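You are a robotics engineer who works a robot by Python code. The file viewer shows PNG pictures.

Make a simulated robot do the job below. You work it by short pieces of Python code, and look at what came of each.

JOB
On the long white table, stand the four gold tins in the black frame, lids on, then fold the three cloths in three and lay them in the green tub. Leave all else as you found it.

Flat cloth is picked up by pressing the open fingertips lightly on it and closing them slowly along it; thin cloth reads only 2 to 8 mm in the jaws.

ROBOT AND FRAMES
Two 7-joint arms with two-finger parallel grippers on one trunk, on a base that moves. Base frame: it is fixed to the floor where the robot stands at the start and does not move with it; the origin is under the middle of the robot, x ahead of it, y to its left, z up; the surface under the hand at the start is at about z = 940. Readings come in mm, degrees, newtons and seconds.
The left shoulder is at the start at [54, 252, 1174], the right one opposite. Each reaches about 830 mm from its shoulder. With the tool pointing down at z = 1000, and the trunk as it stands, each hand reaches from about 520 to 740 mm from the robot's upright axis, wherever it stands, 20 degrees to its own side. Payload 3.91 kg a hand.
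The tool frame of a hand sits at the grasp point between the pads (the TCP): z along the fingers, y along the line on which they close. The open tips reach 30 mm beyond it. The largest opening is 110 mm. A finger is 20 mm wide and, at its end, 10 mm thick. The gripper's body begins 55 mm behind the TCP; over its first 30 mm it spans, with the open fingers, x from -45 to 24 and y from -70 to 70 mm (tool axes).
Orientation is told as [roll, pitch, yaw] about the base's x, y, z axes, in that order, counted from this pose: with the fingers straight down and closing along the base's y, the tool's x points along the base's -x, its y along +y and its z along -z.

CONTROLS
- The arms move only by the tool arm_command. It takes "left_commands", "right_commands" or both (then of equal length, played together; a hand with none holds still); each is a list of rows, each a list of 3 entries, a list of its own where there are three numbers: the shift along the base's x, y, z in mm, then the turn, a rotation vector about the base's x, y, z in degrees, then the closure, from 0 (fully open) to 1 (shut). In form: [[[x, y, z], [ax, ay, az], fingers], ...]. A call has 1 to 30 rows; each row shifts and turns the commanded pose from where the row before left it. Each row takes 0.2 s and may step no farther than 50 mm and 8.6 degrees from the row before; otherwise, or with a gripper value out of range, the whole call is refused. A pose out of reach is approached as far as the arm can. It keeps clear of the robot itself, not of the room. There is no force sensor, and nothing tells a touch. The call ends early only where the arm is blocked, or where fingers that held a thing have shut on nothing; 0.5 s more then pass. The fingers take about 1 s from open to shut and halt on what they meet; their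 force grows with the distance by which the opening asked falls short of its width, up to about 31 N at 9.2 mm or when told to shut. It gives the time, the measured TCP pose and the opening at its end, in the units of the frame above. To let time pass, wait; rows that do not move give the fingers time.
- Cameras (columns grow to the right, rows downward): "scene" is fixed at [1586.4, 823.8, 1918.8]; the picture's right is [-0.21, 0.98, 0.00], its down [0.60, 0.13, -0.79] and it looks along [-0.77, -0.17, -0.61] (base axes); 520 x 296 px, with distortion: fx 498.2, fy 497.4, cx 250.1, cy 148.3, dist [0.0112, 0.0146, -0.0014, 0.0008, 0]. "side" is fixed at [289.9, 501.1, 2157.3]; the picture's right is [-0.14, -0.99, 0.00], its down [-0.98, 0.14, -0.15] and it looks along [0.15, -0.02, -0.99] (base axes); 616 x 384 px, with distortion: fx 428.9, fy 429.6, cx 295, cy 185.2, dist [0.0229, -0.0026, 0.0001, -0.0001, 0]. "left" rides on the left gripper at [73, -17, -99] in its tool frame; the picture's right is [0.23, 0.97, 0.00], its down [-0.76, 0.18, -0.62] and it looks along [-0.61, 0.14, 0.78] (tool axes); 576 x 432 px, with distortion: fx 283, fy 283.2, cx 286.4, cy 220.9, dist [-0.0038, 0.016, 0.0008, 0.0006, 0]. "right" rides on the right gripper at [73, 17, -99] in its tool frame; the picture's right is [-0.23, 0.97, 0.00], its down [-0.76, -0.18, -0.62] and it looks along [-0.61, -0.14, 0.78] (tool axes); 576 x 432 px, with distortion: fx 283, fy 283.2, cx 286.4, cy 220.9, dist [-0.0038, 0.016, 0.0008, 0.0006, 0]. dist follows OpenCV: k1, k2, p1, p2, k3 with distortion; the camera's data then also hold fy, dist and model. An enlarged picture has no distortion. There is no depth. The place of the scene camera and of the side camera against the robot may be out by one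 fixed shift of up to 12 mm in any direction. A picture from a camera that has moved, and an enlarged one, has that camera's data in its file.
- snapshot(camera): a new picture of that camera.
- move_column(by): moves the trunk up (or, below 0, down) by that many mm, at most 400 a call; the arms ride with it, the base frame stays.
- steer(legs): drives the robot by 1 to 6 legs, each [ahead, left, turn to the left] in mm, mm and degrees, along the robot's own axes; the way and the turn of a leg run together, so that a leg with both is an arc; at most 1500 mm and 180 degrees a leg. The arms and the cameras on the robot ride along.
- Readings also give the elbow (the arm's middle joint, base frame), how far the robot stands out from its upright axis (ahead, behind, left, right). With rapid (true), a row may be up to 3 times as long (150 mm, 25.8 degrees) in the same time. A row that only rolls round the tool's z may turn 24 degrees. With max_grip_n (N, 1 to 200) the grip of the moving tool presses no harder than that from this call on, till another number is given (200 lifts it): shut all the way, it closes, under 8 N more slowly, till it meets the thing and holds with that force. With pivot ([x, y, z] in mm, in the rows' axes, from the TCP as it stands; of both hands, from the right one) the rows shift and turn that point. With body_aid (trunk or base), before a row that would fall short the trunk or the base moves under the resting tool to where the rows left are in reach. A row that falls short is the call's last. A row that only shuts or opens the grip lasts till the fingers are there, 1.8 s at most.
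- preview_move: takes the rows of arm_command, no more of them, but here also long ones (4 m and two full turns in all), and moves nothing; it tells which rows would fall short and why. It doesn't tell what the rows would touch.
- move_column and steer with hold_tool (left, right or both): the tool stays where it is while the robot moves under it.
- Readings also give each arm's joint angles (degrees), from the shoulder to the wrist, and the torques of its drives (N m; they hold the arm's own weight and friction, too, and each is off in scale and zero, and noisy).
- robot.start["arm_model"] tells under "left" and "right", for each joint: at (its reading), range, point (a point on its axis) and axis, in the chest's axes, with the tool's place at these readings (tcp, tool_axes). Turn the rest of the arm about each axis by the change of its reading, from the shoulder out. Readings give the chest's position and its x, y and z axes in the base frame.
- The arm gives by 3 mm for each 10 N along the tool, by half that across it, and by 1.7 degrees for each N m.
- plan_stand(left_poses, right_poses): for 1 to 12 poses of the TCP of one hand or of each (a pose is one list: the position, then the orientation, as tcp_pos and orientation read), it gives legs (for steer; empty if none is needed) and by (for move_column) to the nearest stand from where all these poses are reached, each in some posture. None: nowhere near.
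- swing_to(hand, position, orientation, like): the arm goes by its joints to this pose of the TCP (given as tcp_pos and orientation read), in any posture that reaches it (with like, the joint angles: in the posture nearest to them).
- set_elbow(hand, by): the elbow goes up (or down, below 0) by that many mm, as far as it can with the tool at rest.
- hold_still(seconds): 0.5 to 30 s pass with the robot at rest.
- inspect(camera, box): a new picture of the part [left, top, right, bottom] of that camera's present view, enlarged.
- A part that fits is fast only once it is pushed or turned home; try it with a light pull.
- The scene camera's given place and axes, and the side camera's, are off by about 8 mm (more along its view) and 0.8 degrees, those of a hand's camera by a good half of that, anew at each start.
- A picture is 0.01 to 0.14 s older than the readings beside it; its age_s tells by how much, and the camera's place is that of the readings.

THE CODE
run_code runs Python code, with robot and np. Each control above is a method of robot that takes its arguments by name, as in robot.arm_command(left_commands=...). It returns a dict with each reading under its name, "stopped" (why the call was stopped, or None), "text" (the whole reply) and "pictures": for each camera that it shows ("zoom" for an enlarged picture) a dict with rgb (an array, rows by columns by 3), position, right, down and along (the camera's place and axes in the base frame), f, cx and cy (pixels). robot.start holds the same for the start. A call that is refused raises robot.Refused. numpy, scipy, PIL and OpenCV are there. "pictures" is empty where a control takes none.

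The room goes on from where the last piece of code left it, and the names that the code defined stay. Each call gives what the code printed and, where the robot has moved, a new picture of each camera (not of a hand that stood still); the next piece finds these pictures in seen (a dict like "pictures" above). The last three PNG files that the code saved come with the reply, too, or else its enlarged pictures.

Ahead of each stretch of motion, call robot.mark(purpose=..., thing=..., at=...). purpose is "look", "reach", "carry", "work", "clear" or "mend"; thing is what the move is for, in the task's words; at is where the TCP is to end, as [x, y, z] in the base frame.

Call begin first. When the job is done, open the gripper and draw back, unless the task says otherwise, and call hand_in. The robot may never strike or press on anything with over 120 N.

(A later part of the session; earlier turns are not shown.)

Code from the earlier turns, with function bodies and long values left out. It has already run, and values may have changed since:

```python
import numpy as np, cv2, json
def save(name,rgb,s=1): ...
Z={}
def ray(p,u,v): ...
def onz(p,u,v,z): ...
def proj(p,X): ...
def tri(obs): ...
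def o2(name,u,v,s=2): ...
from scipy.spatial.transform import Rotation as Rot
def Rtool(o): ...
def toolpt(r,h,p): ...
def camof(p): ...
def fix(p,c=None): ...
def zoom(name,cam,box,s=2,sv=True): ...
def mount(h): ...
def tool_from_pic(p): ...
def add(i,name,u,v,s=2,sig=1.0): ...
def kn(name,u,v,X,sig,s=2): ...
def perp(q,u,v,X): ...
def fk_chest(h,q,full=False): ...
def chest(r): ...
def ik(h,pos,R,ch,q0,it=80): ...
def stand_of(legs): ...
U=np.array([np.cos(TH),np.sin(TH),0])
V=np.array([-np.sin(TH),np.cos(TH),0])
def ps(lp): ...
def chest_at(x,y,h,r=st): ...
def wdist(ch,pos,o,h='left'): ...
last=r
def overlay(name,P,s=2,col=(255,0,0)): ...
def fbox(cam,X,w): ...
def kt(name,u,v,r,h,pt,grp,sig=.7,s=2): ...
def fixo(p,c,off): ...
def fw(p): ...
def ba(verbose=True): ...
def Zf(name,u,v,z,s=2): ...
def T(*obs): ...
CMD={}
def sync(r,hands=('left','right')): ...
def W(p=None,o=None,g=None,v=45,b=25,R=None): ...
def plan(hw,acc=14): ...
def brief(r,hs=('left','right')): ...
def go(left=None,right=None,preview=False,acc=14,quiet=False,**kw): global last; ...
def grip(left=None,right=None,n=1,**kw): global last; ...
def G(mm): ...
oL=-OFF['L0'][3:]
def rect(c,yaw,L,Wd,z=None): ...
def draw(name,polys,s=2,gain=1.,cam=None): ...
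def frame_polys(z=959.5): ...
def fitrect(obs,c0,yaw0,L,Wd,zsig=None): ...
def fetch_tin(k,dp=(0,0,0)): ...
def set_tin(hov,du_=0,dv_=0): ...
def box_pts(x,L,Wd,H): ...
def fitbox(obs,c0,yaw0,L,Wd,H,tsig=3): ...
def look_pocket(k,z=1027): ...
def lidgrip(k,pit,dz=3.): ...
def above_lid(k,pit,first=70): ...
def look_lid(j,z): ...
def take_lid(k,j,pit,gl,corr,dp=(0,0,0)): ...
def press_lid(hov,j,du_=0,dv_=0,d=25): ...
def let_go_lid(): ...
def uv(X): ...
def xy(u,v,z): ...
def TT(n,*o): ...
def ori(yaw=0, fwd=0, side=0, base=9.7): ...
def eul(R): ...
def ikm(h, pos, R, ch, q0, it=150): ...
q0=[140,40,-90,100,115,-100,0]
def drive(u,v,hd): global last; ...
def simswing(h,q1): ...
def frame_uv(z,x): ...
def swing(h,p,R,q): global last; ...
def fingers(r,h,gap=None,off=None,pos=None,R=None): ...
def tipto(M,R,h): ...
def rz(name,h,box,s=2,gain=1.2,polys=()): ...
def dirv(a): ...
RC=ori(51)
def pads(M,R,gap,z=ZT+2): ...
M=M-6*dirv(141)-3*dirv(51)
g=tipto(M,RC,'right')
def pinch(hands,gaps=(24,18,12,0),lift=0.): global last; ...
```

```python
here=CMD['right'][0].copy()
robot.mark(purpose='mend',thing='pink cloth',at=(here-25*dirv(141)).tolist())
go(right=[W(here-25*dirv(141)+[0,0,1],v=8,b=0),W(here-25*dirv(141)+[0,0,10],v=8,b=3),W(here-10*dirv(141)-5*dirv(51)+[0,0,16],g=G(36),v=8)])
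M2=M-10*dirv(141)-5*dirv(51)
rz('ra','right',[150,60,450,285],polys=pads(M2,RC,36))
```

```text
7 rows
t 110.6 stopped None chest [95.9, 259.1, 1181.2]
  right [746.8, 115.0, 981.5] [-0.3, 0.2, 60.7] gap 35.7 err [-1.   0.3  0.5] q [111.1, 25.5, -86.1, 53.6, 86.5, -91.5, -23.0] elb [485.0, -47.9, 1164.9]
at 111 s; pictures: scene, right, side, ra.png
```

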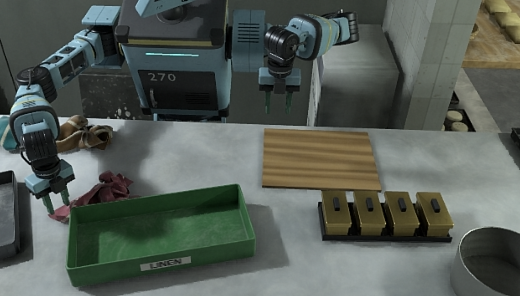

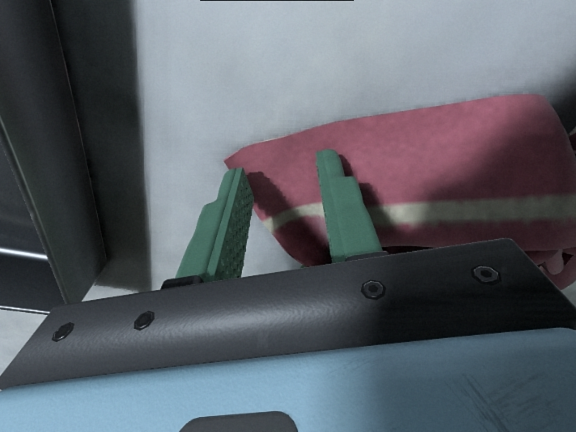

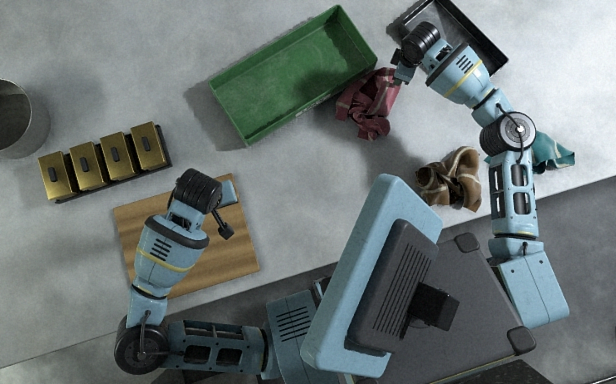

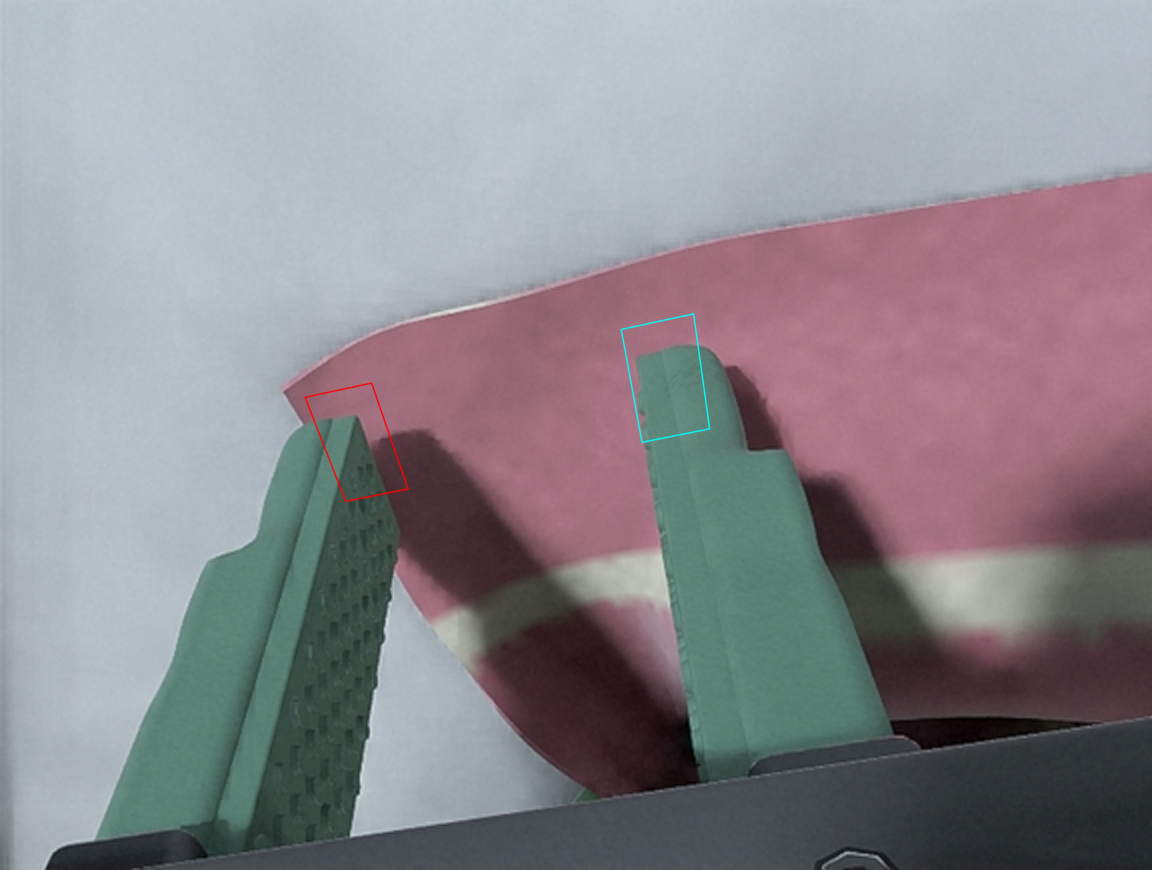

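```python
M2=M2+3*dirv(141);g=tipto(M2,RC,'right')
robot.mark(purpose='mend',thing='pink cloth',at=g.tolist())
go(right=[W(g+[0,0,10],v=6,b=2),W(g-[0,0,0.5],v=5)])
rz('rb','right',[190,90,400,248])
pinch(['right'],gaps=(30,24,18,12,0))
rz('ra','right',[190,90,400,248])
zoom('s2','scene',fbox('scene',M,87))
```

```text
4 rows
t 111.6 stopped None chest [95.5, 259.1, 1181.4]
  right [743.9, 117.0, 967.5] [-0.2, 0.1, 60.7] gap 35.7 err [-1.3  0.9  2.5] q [109.7, 25.7, -86.0, 54.5, 85.9, -90.4, -22.4] elb [483.9, -49.0, 1158.2]
t 114.0 stopped None chest [95.6, 259.1, 1181.3]
  right [743.4, 117.3, 967.6] [-0.1, -0.1, 60.2] gap 2.4 err [-1.8  1.2  2.6] q [109.6, 26.0, -85.8, 54.9, 85.9, -90.3, -21.7] elb [484.0, -51.0, 1157.1]
at 114 s; pictures: scene, right, side, rb.png, ra.png, s2.png
```

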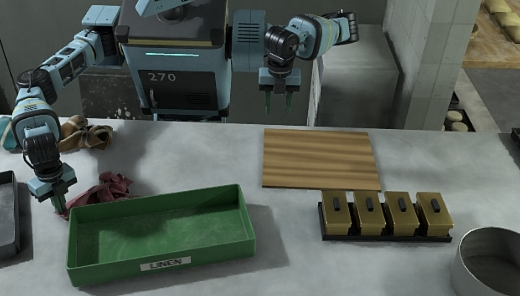

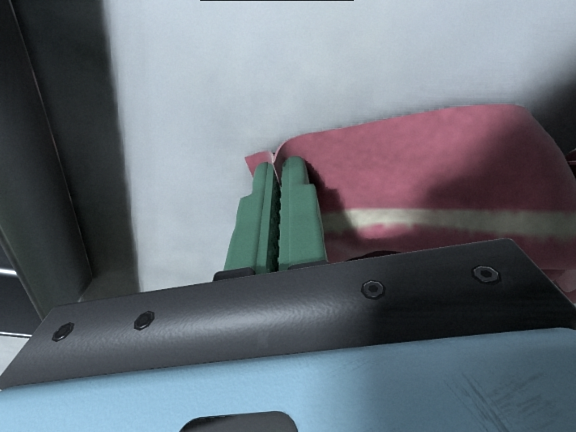

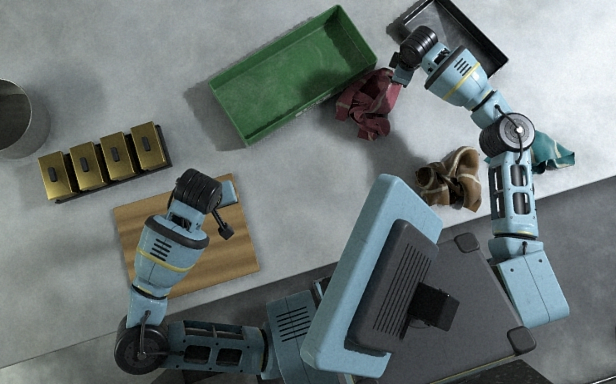

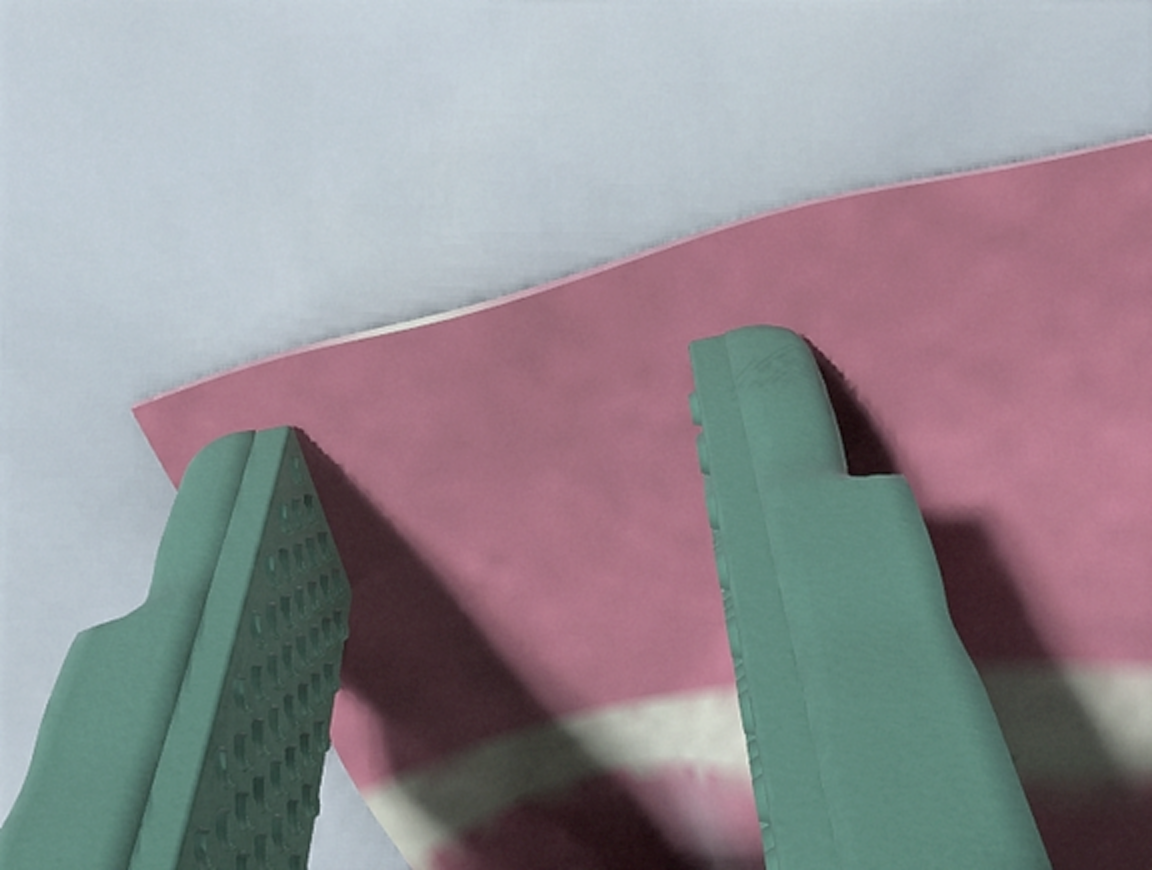

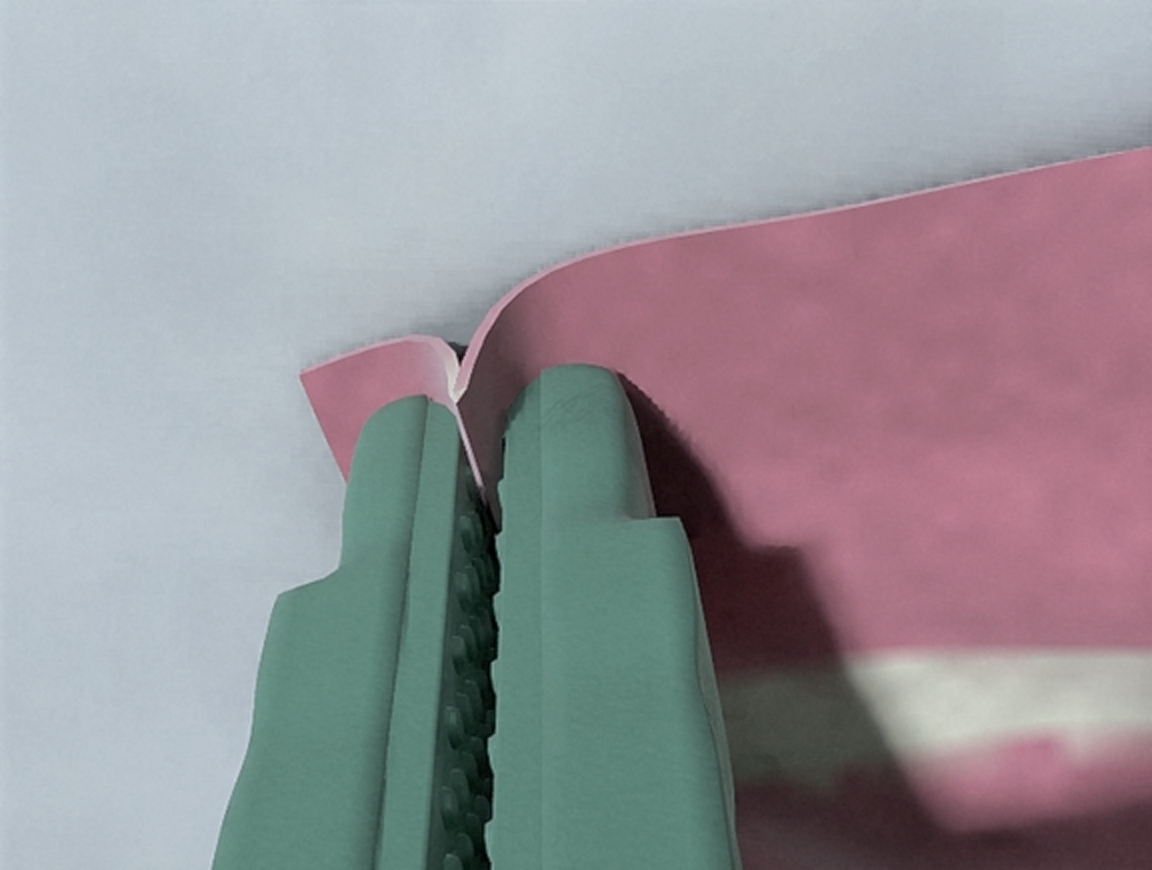

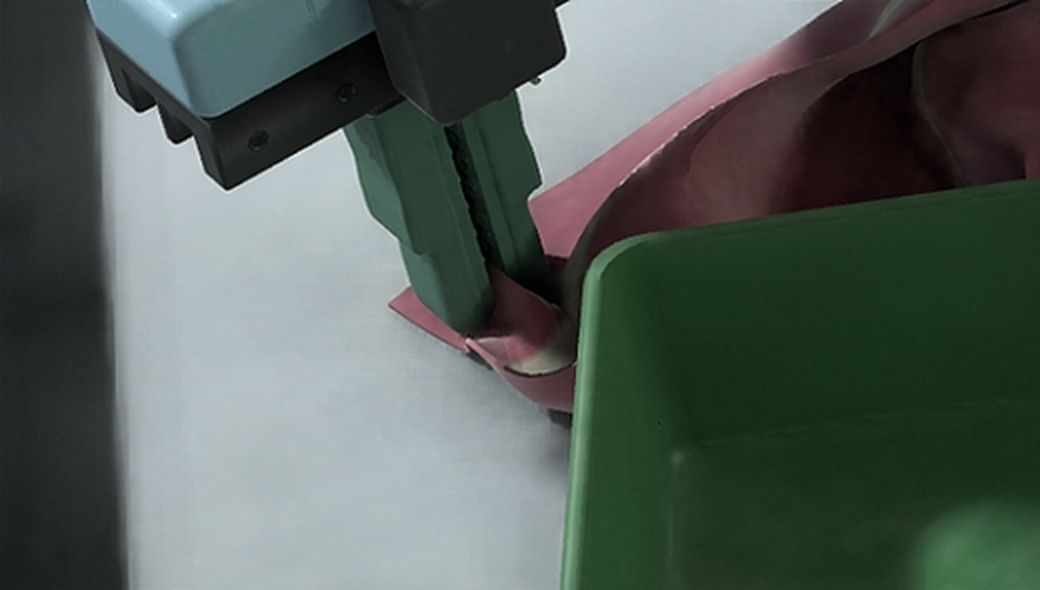

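```python
here=CMD['right'][0].copy()
hang=xy(590,190,1345)
wp=[W(here+[0,0,70],v=25,b=30),W(xy(690,70,1180),R=ori(70,10),v=40,b=60),W(hang,R=ori(90,30),v=35)]
r=go(right=wp,preview=True);assert 'every row' in r['text']
robot.mark(purpose='carry',thing='pink cloth',at=hang.tolist())
go(right=wp)
zoom('s2','scene',[20,0,240,215])
```

```text
16 rows: every row is in reach
16 rows
t 117.6 stopped None chest [95.6, 259.1, 1181.6]
  right [548.3, 287.8, 1345.6] [-30.1, 0.0, 99.3] gap 2.4 err [-1.3  1.1  0.6] q [148.3, 15.5, -76.2, 83.4, 93.3, -105.8, -20.7] elb [427.1, -1.0, 1370.0]
at 118 s; pictures: scene, right, side, s2.png
```

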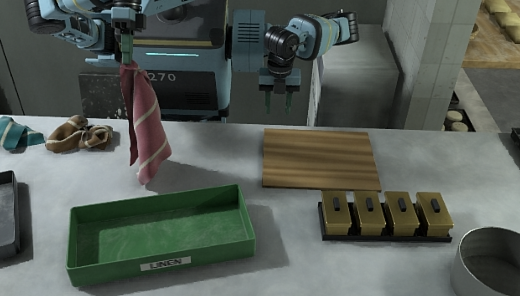

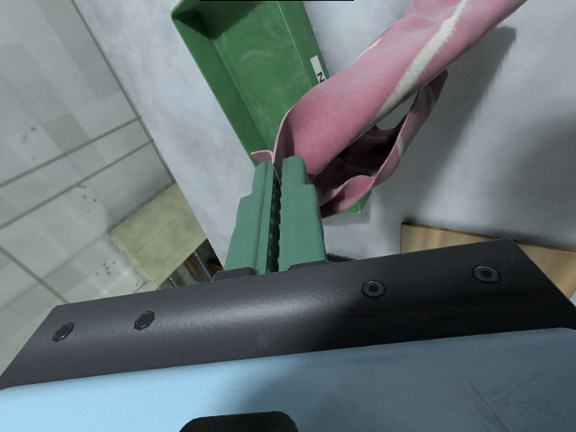

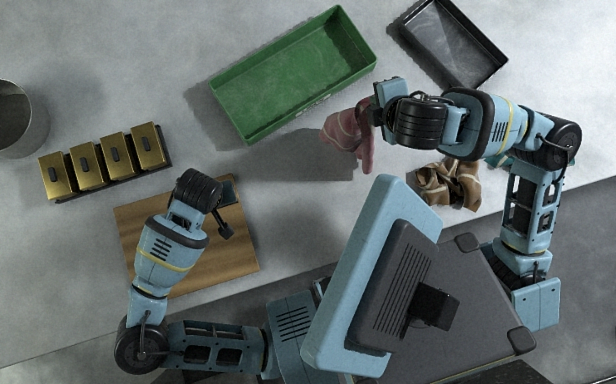

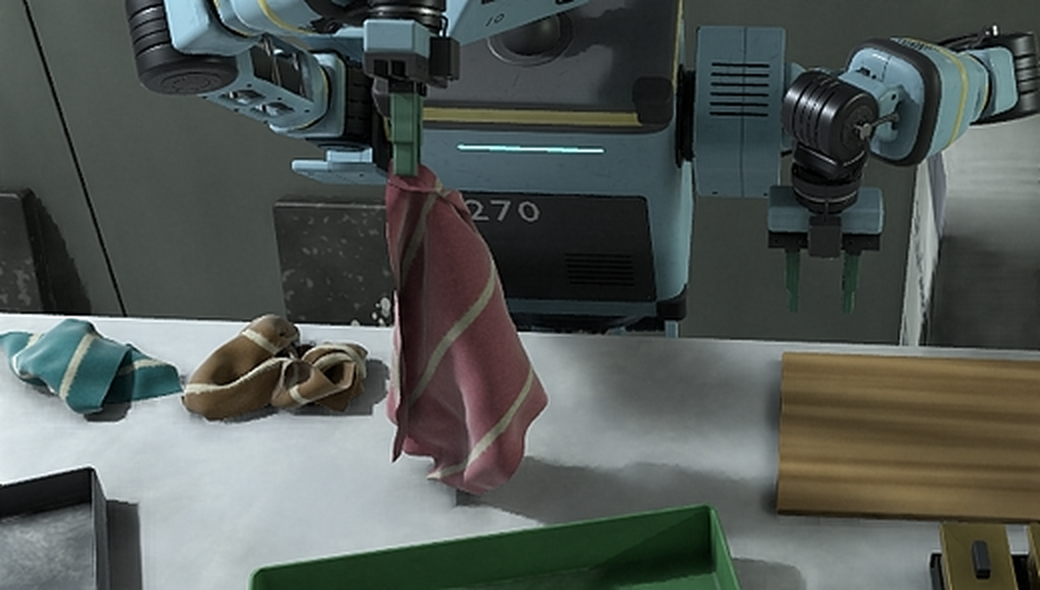

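```python
zoom('s2','scene',[95,105,195,195])
zoom('d2','side',[305,85,408,180])
rz('ra','right',[270,0,576,230],gain=1.3)
```

```text
at 123 s; pictures: s2.png, d2.png, ra.png
```

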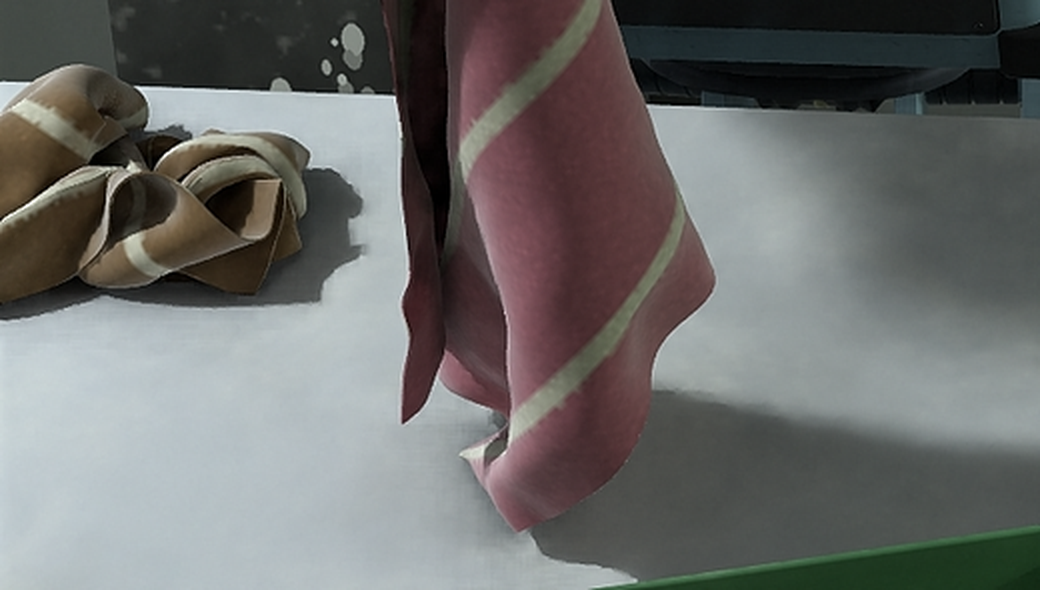

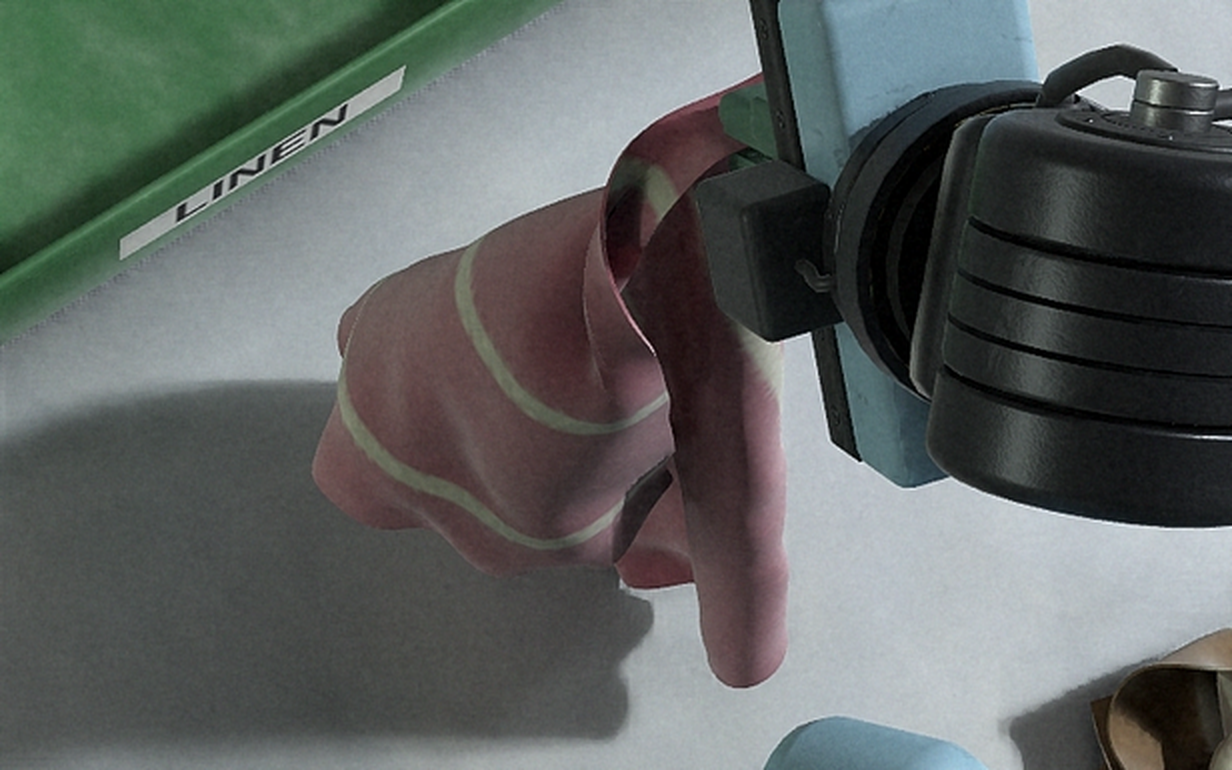

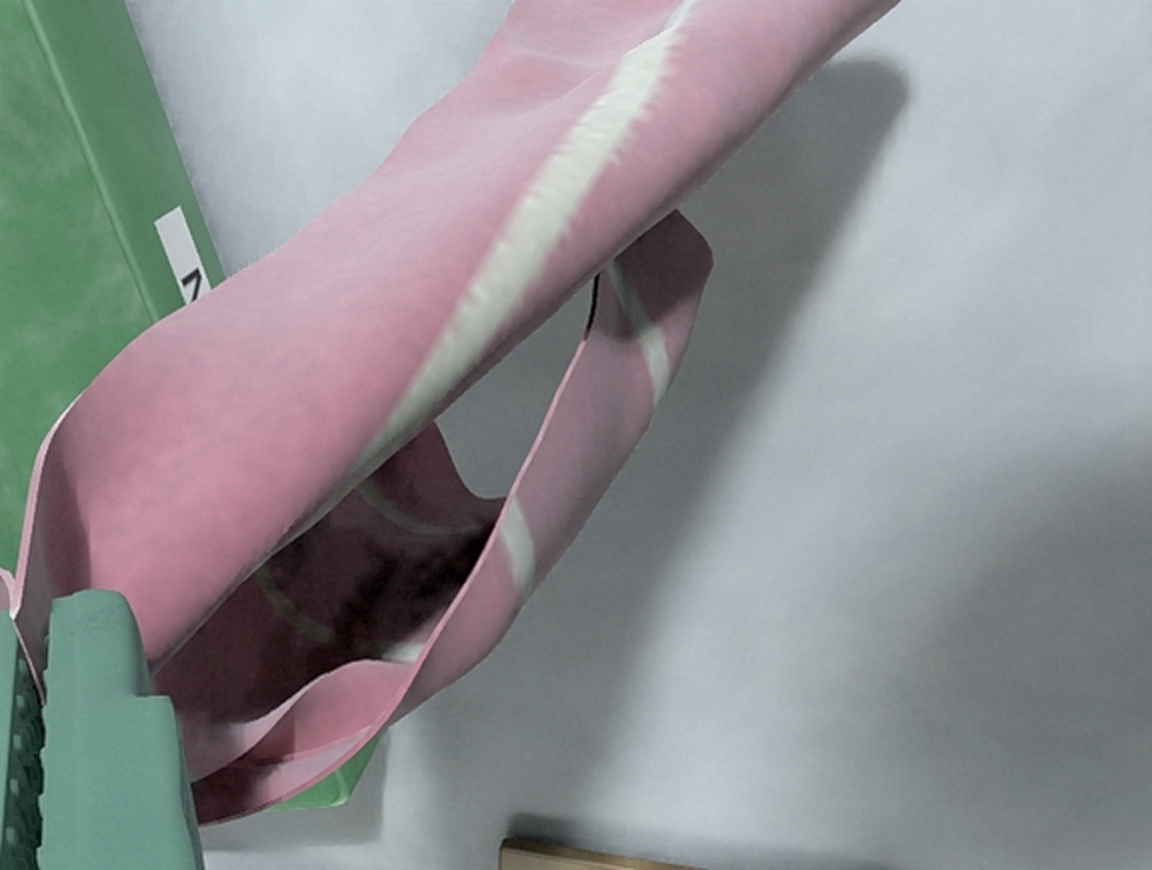

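```python
TT('B',('d2',612,562),('ra',677,210))
TT('s3',('d2',620,508),('ra',610,262))
TT('s2',('d2',665,400),('ra',510,500))
TT('bulge',('d2',490,575),('ra',712,262))
TT('bulge2',('d2',318,480),('s2',714,285))
TT('A',('d2',338,335),('s2',520,531))
print(uv(Zf('s2',520,531,938)))
print(uv(toolpt(last,'right',[0,0,30])))
o,d=ray(fw(Z['s2']),*o2('s2',403,421)[1:]);print([uv(o+d*(z-o[2])/d[2]) for z in (1000,1040,1080)])
rz('la','left',[0,100,300,325],gain=1.3)
zoom('s3','scene',[100,40,190,190])
```

```text
B [ 516.2  298.2 1051.3] uv [ 559.1  206.9 1051.3] [3.2, 3.2]
s3 [ 525.4  300.3 1092.8] uv [ 568.4  207.5 1092.8] [3.8, 3.8]
s2 [ 523.2  306.  1220.9] uv [ 567.3  213.5 1220.9] [0.9, 0.9]
bulge [ 515.7  327.9 1006.2] uv [ 563.5  236.3 1006.2] [8.3, 8.3]
bulge2 [ 551.   390.2 1059.9] uv [ 608.9  291.8 1059.9] [0.9, 0.9]
A [630.  345.8 975.1] uv [679.3 234.7 975.1] [21.6, 21.6]
[637.3 199.6 938. ]
[ 604.   191.2 1319.6]
[array([ 636.4,  155.2, 1000. ]), array([ 682.8,  171.6, 1040. ]), array([ 729.3,  188.1, 1080. ])]
at 123 s; pictures: la.png, s3.png
```

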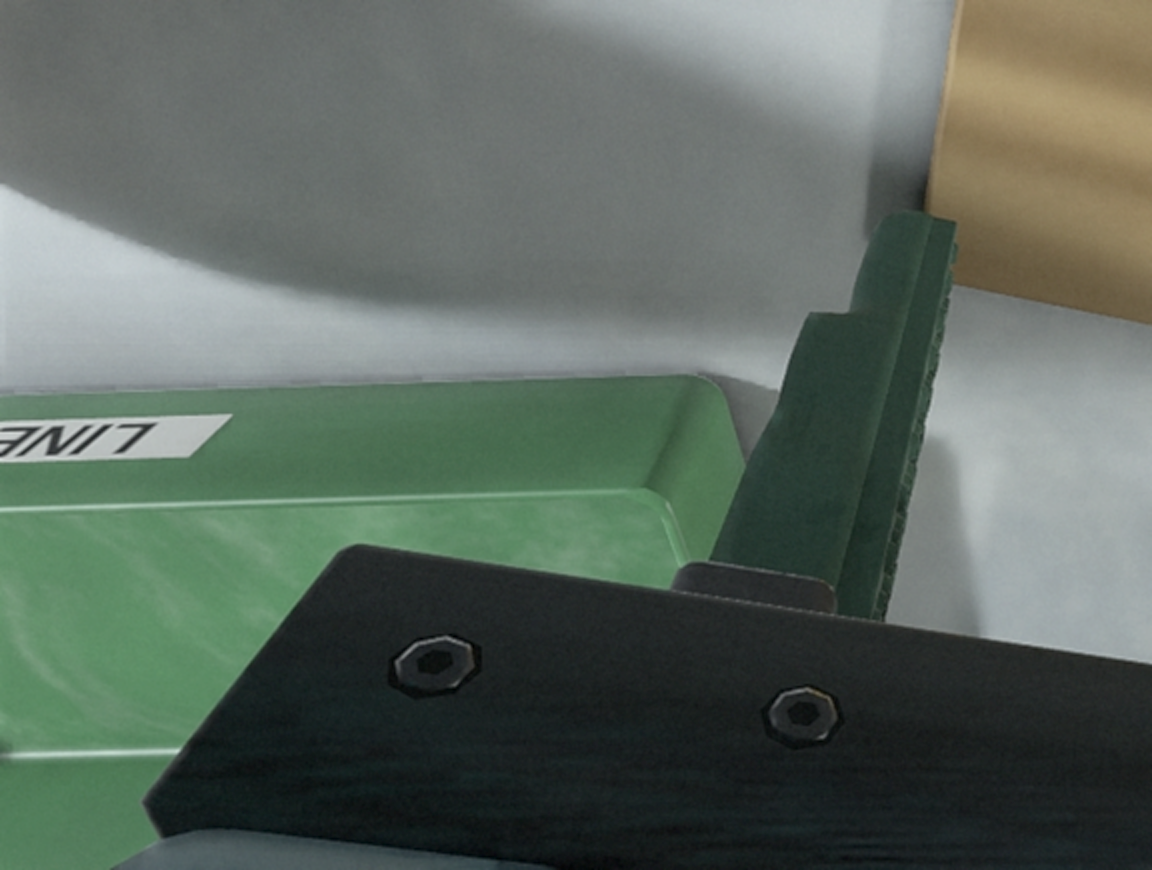

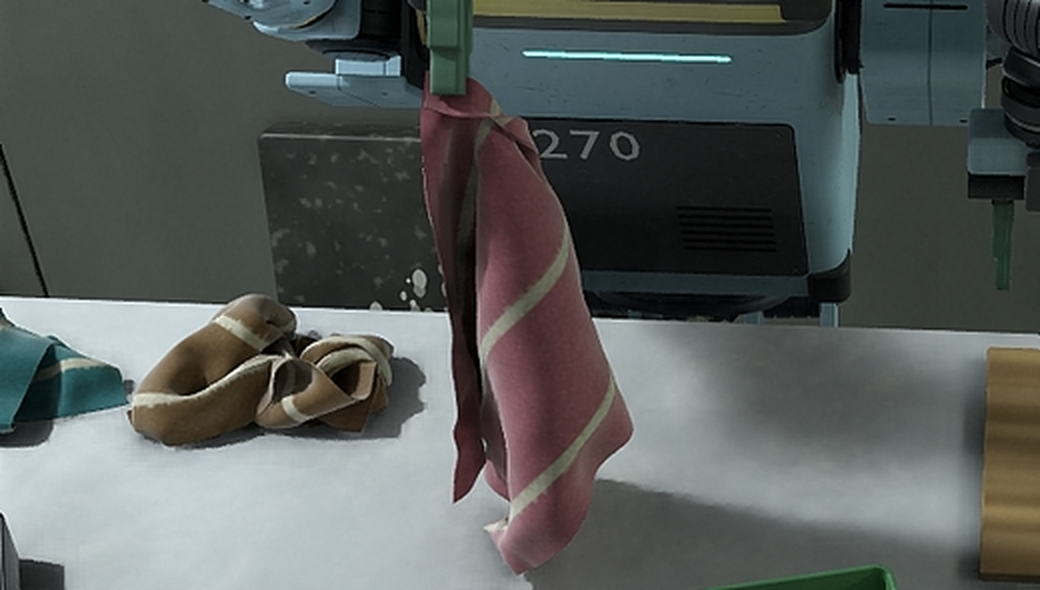

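```python
TT('pleat',('d2',745,685),('s2',445,385))
Rz=lambda a:Rot.from_euler('z',a,degrees=True).as_matrix()
Rh=Rz(90)@CMD['right'][1]
ph=tipto(xy(560,200,1375),Rh,'right')
wp=[W(ph,R=Rh,v=25)]
r=go(right=wp,preview=True);assert 'every row' in r['text']
robot.mark(purpose='carry',thing='pink cloth',at=ph.tolist())
go(right=wp)
ch=chest(last)
RL=frame_uv([0,-1,-0.12],[0,0,-1])
pl=tipto(xy(595,430,1085),RL,'left')
qL,e,_=ikm('left',pl,RL,ch,q0);print(qL,e);simswing('left',qL)
```

```text
pleat [489.2 228.6 923.4] uv [520.7 142.9 923.4] [5.0, 5.0]
23 rows: every row is in reach
23 rows
t 127.7 stopped None chest [96.2, 259.3, 1180.5]
  right [519.5, 276.3, 1400.0] [-30.2, -0.1, -170.8] gap 2.4 err [-0.4  1.4  0.5] q [141.6, 17.1, -59.2, 66.0, 118.7, -107.1, -109.3] elb [444.0, -11.1, 1342.0]
[ 56.5  37.4  -8.7  96.6 121.1 -82.9 -55.6] 3.3423999781172544e-13
   [ 524.  582. 1170.] [ 291.  772. 1294.]
   [ 510.  654. 1165.] [ 228.  807. 1255.]
   [ 499.  695. 1137.] [ 187.  824. 1191.]
   [ 506.  696. 1098.] [ 178.  820. 1114.]
   [ 533.  654. 1067.] [ 204.  795. 1041.]
   [ 570.  573. 1062.] [258. 751. 988.]
   [ 597.  461. 1092.] [329. 690. 966.]
at 128 s; pictures: scene, right, side
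```

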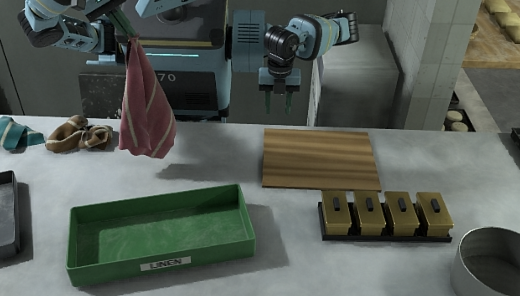

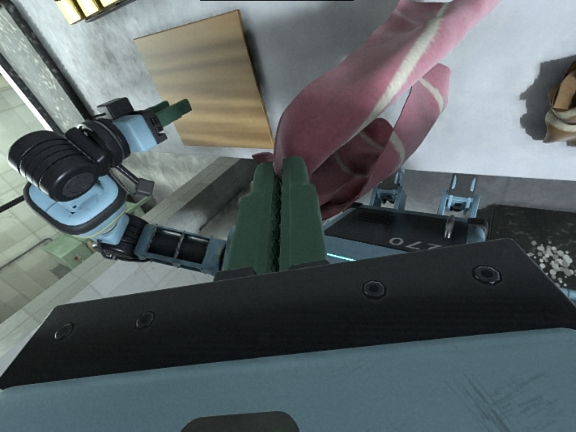

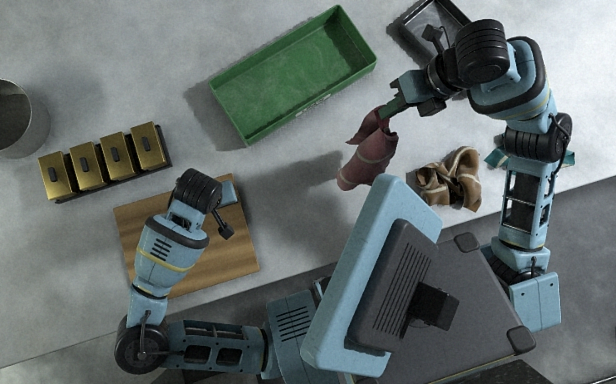

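```python
zoom('s2','scene',[95,30,205,170])
zoom('s3','scene',[105,110,192,165])
zoom('d2','side',[315,95,418,200])
print(last['clock'])
```

```text
127.7
at 129 s; pictures: s2.png, s3.png, d2.png
```

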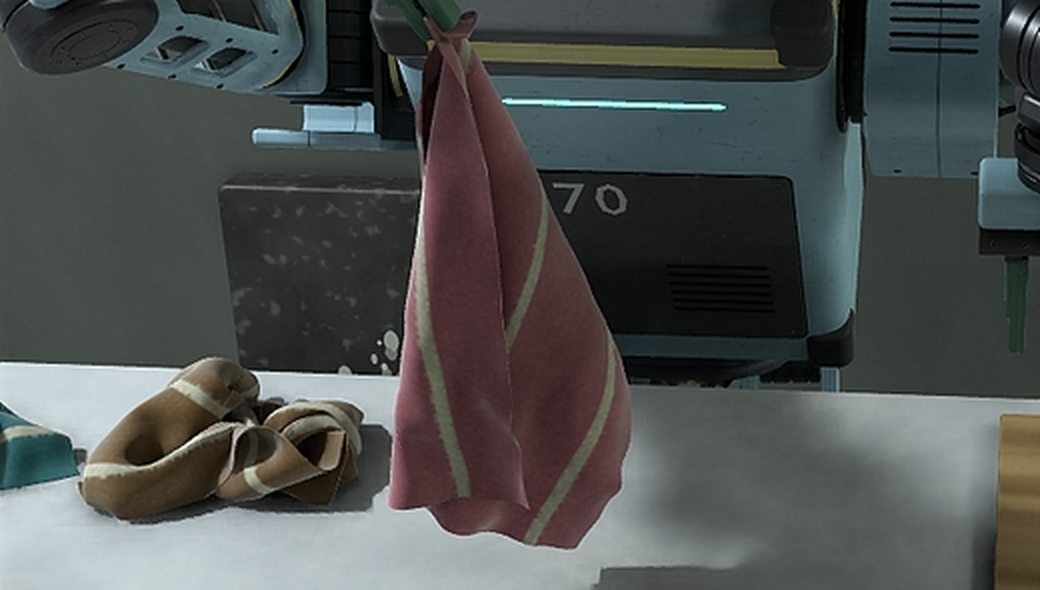

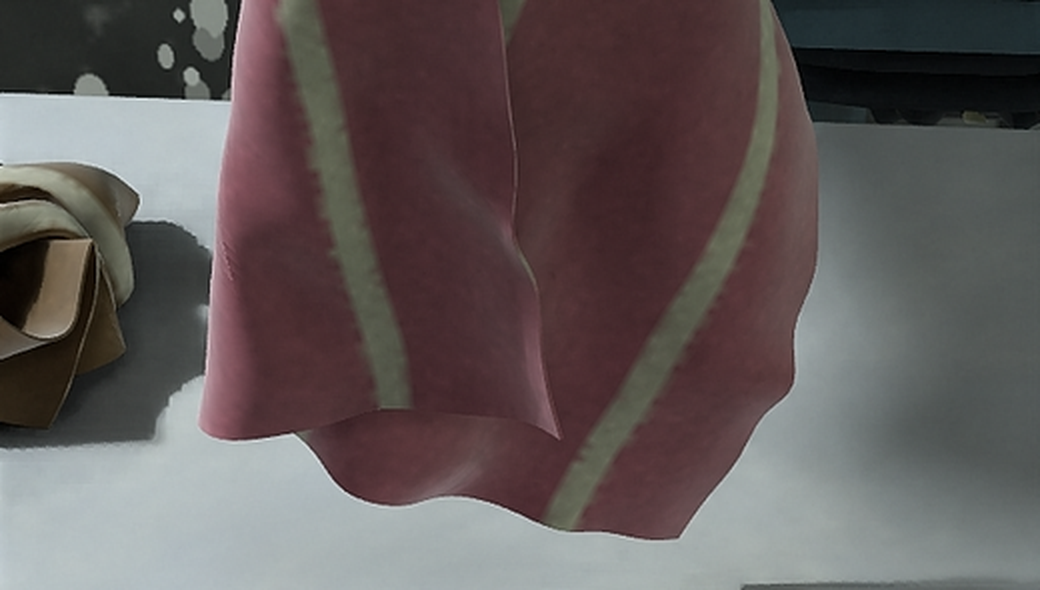

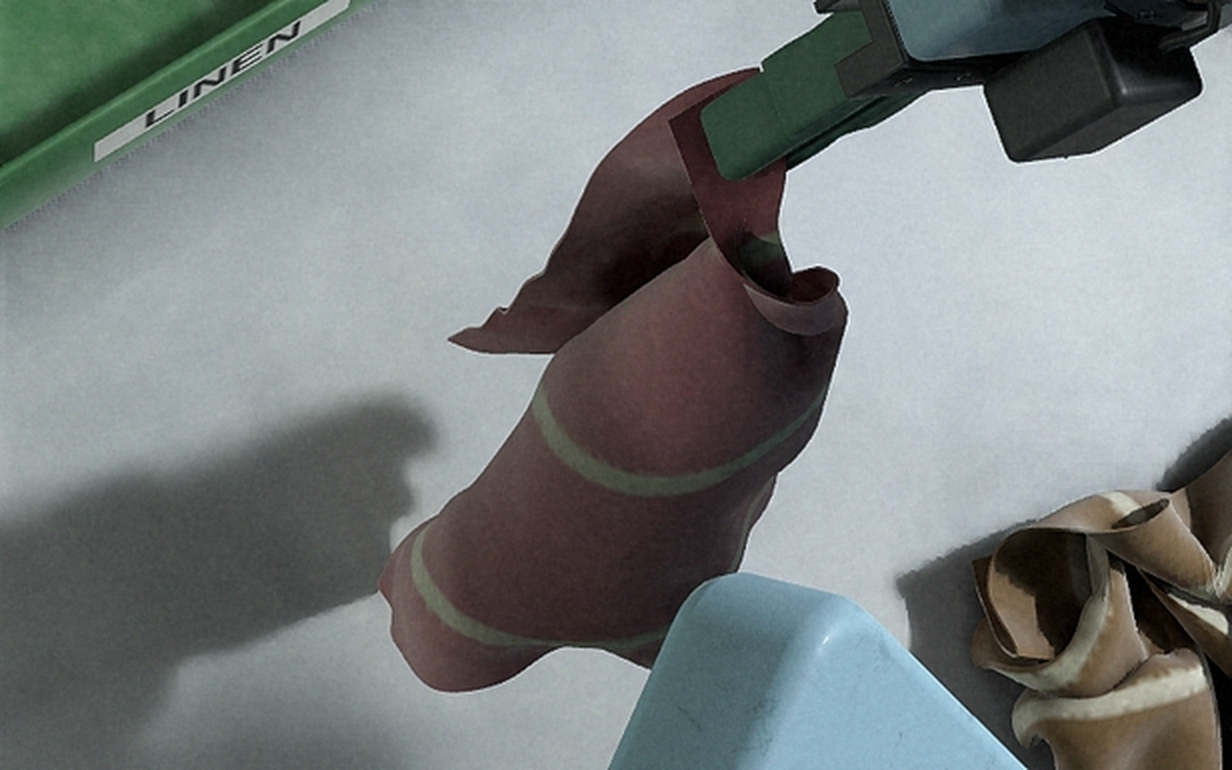

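```python
pD=TT('D',('d2',447,339),('s3',560,439))
TT('e1',('d2',502,308),('s3',537,285))
TT('e2',('d2',543,273),('s3',515,170))
TT('hem',('d2',553,353),('s3',420,411))
pA=TT('A',('d2',378,587),('s3',680,538))
tip=toolpt(last,'right',[0,0,30]);print(np.linalg.norm(pD-tip),np.linalg.norm(pA-tip))
for nm,zz,q0_ in [('a',-0.12,[130,45,-96,110,102,-90,-15]),('b',-0.25,[130,45,-96,110,102,-90,-15])]:
    RL=frame_uv([0,-1,zz],[0,0,-1])
    for v in (330,220):
        pl=tipto(xy(600,v,1075),RL,'left')
        qL,e,el=ik('left',pl,RL,ch,q0_);print(nm,v,qL,e,uv(el))
```

```text
D [ 555.   323.7 1042.3] uv [ 601.6  225.5 1042.3] [0.1, 0.1]
e1 [ 550.3  315.4 1090. ] uv [ 595.6  218.1 1090. ] [5.4, 5.4]
e2 [ 550.2  309.7 1127. ] uv [ 594.5  212.6 1127. ] [9.0, 9.0]
hem [ 546.4  282.6 1037.8] uv [ 586.2  186.5 1037.8] [2.5, 2.5]
A [485.6 338.5 954.1] uv [535.7 251.9 954.1] [13.7, 13.7]
335.47630872604583 423.79650473576066
a 330 [ 86.9  53.3 -66.4 101.1 151.4 -47.3 -76.9] 0.2984263852877888 [ 360.5  741.7 1085.8]
a 220 [ 86.2  38.4 -65.4 101.2 134.7 -37.6 -62.9] 0.014620222634668 [ 410.1  677.  1058.2]
b 330 [ 92.9  53.7 -70.1 102.  144.5 -48.2 -68.8] 0.023566214637274867 [ 366.6  742.9 1106.5]
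b 220 [ 92.8  39.1 -70.  101.9 128.9 -39.  -54.1] 0.04081303591072995 [ 419.4  679.4 1086.7]
at 129 s; pictures: none, as the robot has not moved
```

```python
RL=frame_uv([-0.28,-0.96,-0.22],[0,0,-1])
edge=pD+np.array([0,0,17])-2*V-1*U
pl=tipto(edge-RL[:,2]*95,RL,'left')
qL,e,el=ik('left',pl,RL,ch,[100,50,-80,100,135,-48,-65]);print(qL,e,uv(el));simswing('left',qL)
assert e<1
robot.mark(purpose='reach',thing='pink cloth',at=tipto(edge+RL[:,2]*24,RL,'left').tolist())
swing('left',pl,RL,qL)
def fin_at(Mt,R,gap): return [np.array([[9,s*gap/2,-25],[9,s*gap/2,0],[-9,s*gap/2,0],[-9,s*gap/2,-25]])@R.T+Mt for s in(-1,1)]
Mt=edge+RL[:,2]*24
rz('la','left',[130,0,450,240],polys=fin_at(Mt,RL,40))
zoom('s3','scene',[105,105,205,170],sv=False);draw('s3',fin_at(Mt,RL,40)+fingers(last,'left',off=-oL))
zoom('d2','side',[290,95,410,200],sv=False);draw('d2',fin_at(Mt,RL,40)+fingers(last,'left',off=-oL))
```

```text
[ 97.4  39.2 -71.7  78.5 151.4 -71.4 -79.7] 0.11041021799759075 [ 425.1  679.7 1107.3]
   [ 524.  582. 1170.] [ 291.  772. 1294.]
   [ 509.  662. 1158.] [ 220.  808. 1260.]
   [ 506.  696. 1118.] [ 187.  824. 1191.]
   [ 533.  670. 1073.] [ 203.  817. 1116.]
   [ 582.  587. 1052.] [ 265.  789. 1065.]
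   [ 623.  467. 1064.] [ 349.  741. 1061.]
   [ 636.  342. 1089.] [ 425.  680. 1107.]
t 133.7 stopped None chest [96.1, 259.2, 1180.7]
  left [569.5, 443.5, 1089.0] [-1.1, -77.6, -95.5] gap 45.1 err [0. 0. 0.] q [95.8, 38.7, -69.0, 78.4, 149.4, -72.2, -78.3] elb [304.8, 739.1, 1101.1]
at 134 s; pictures: scene, left, side, la.png, s3.png, d2.png
```

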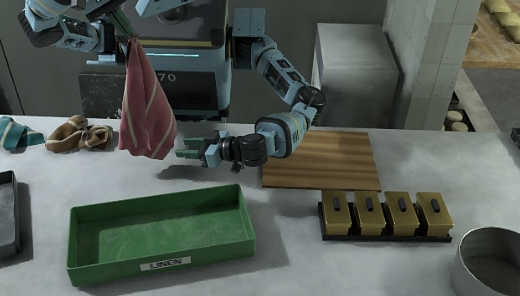

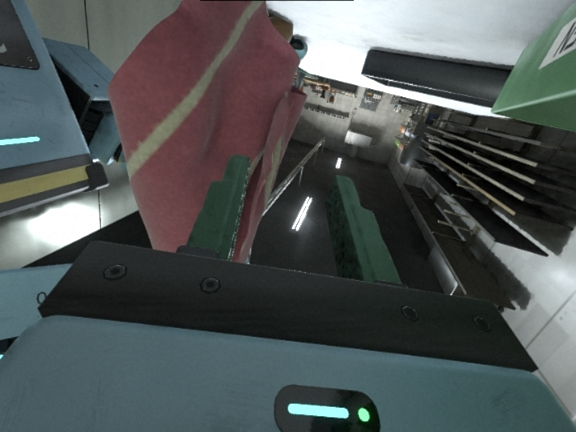

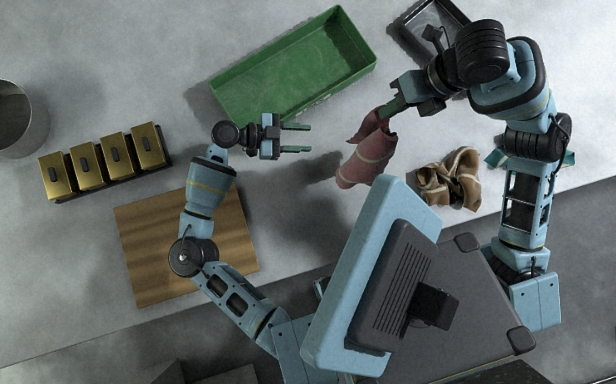

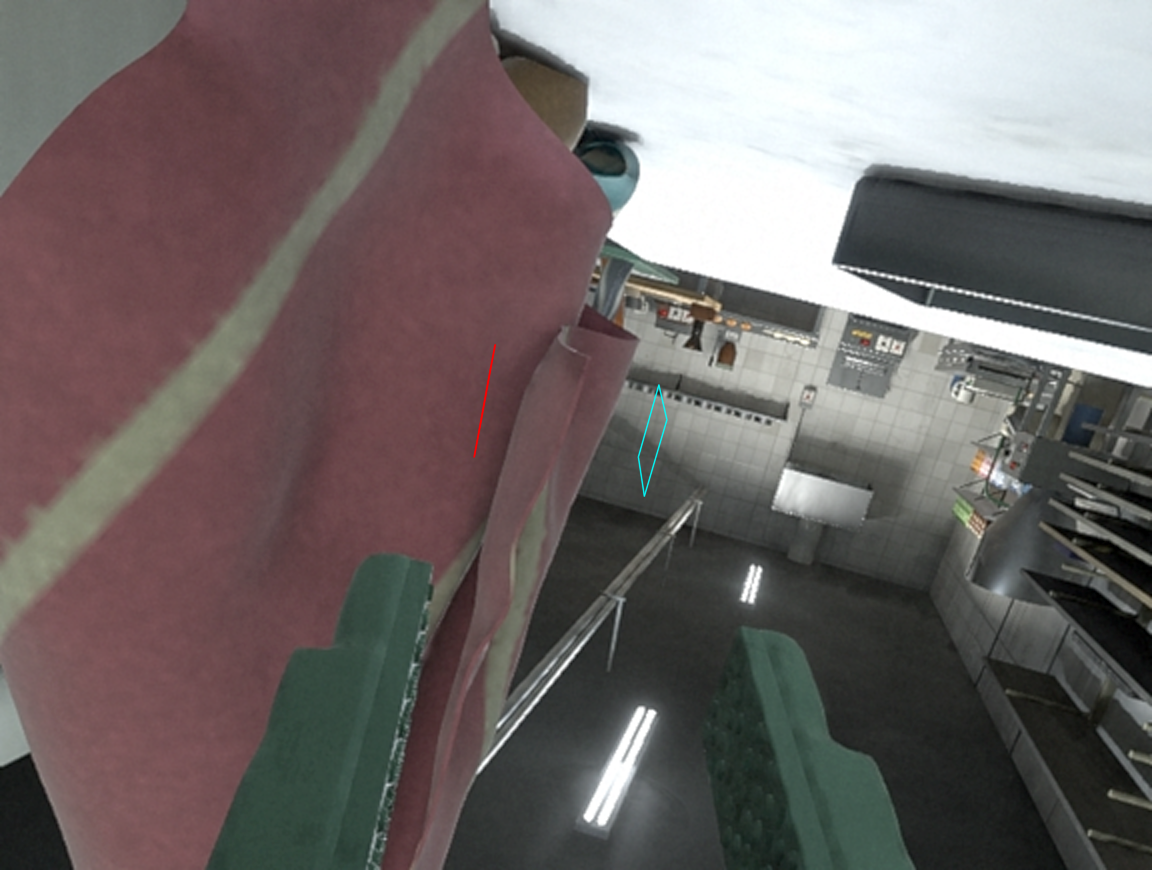

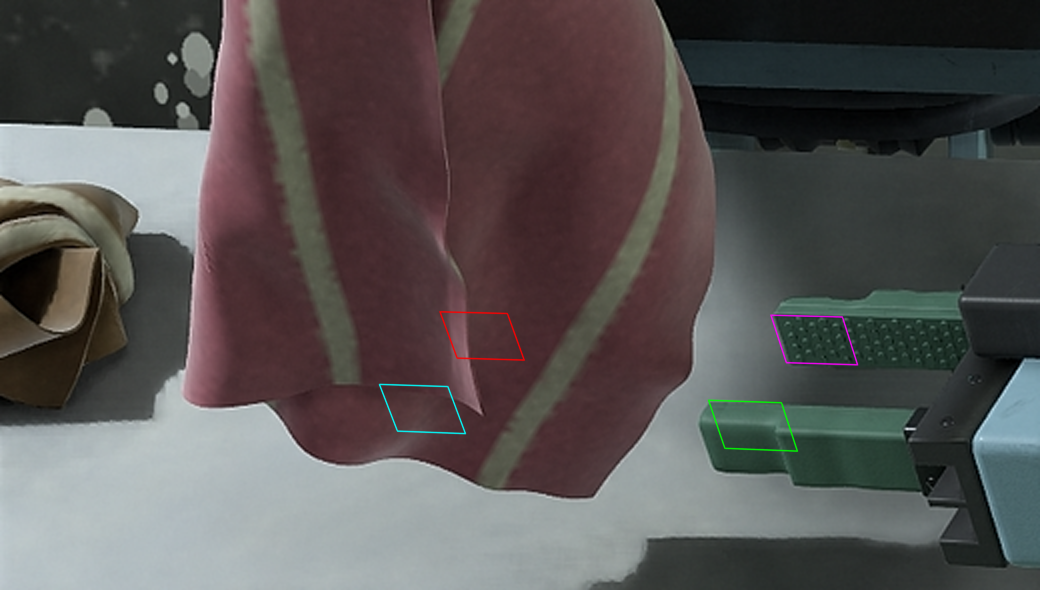

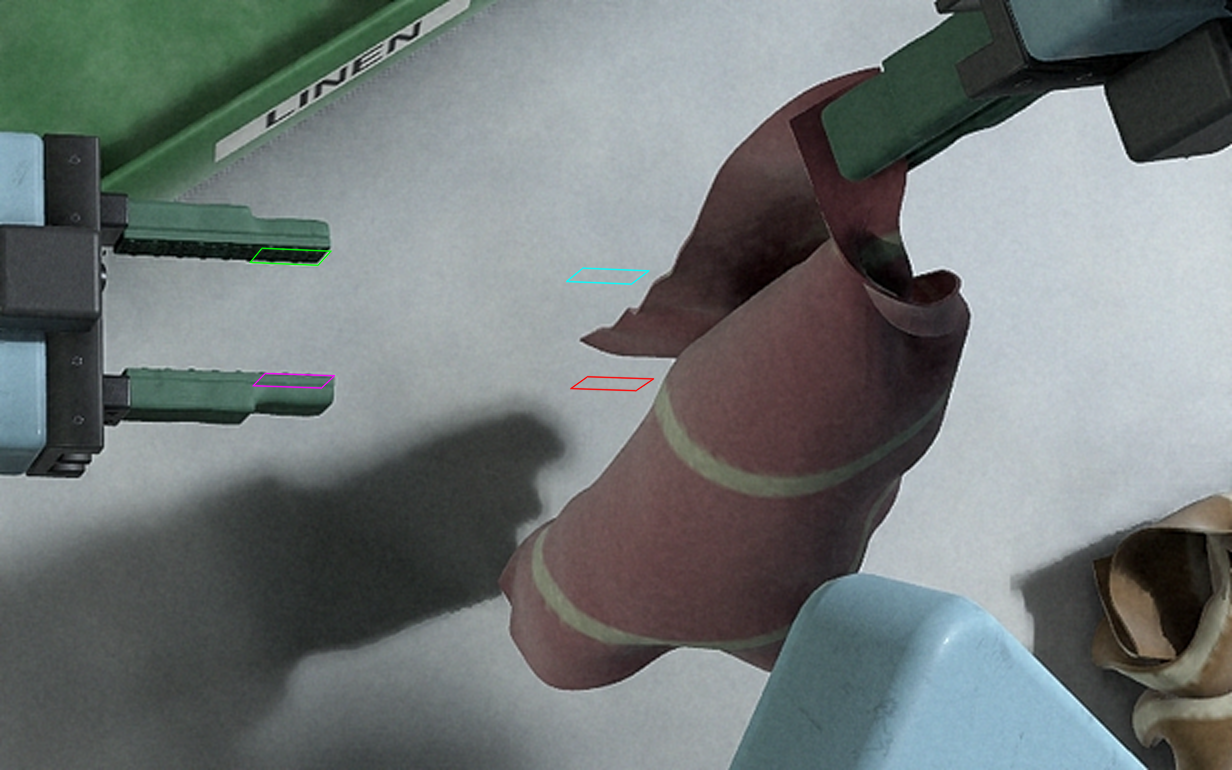

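```python
g=tipto(Mt+[0,0,1]+2*U,RL,'left')
robot.mark(purpose='reach',thing='pink cloth',at=g.tolist())
go(left=[W(g-RL[:,2]*35,g=G(36),v=30,b=5),W(g,v=14)])
rz('lb','left',[170,60,410,240])
grip(left=1)
rz('la','left',[170,60,410,240])
zoom('s3','scene',[105,105,205,170])
```

```text
7 rows
t 135.7 stopped None chest [95.9, 259.1, 1181.3]
  left [559.0, 328.5, 1065.1] [0.7, -77.5, -97.3] gap 35.0 err [ 0.6 -0.3  0.4] q [89.8, 28.2, -65.9, 84.9, 137.4, -59.9, -70.6] elb [331.0, 690.2, 1063.9]
t 136.4 stopped None chest [95.9, 259.1, 1181.3]
  left [558.9, 328.4, 1065.1] [0.7, -77.5, -97.3] gap 1.8 err [ 0.5 -0.4  0.4] q [89.7, 28.2, -65.9, 85.0, 137.4, -59.8, -70.6] elb [331.0, 690.2, 1063.9]
at 137 s; pictures: scene, left, side, lb.png, la.png, s3.png
```

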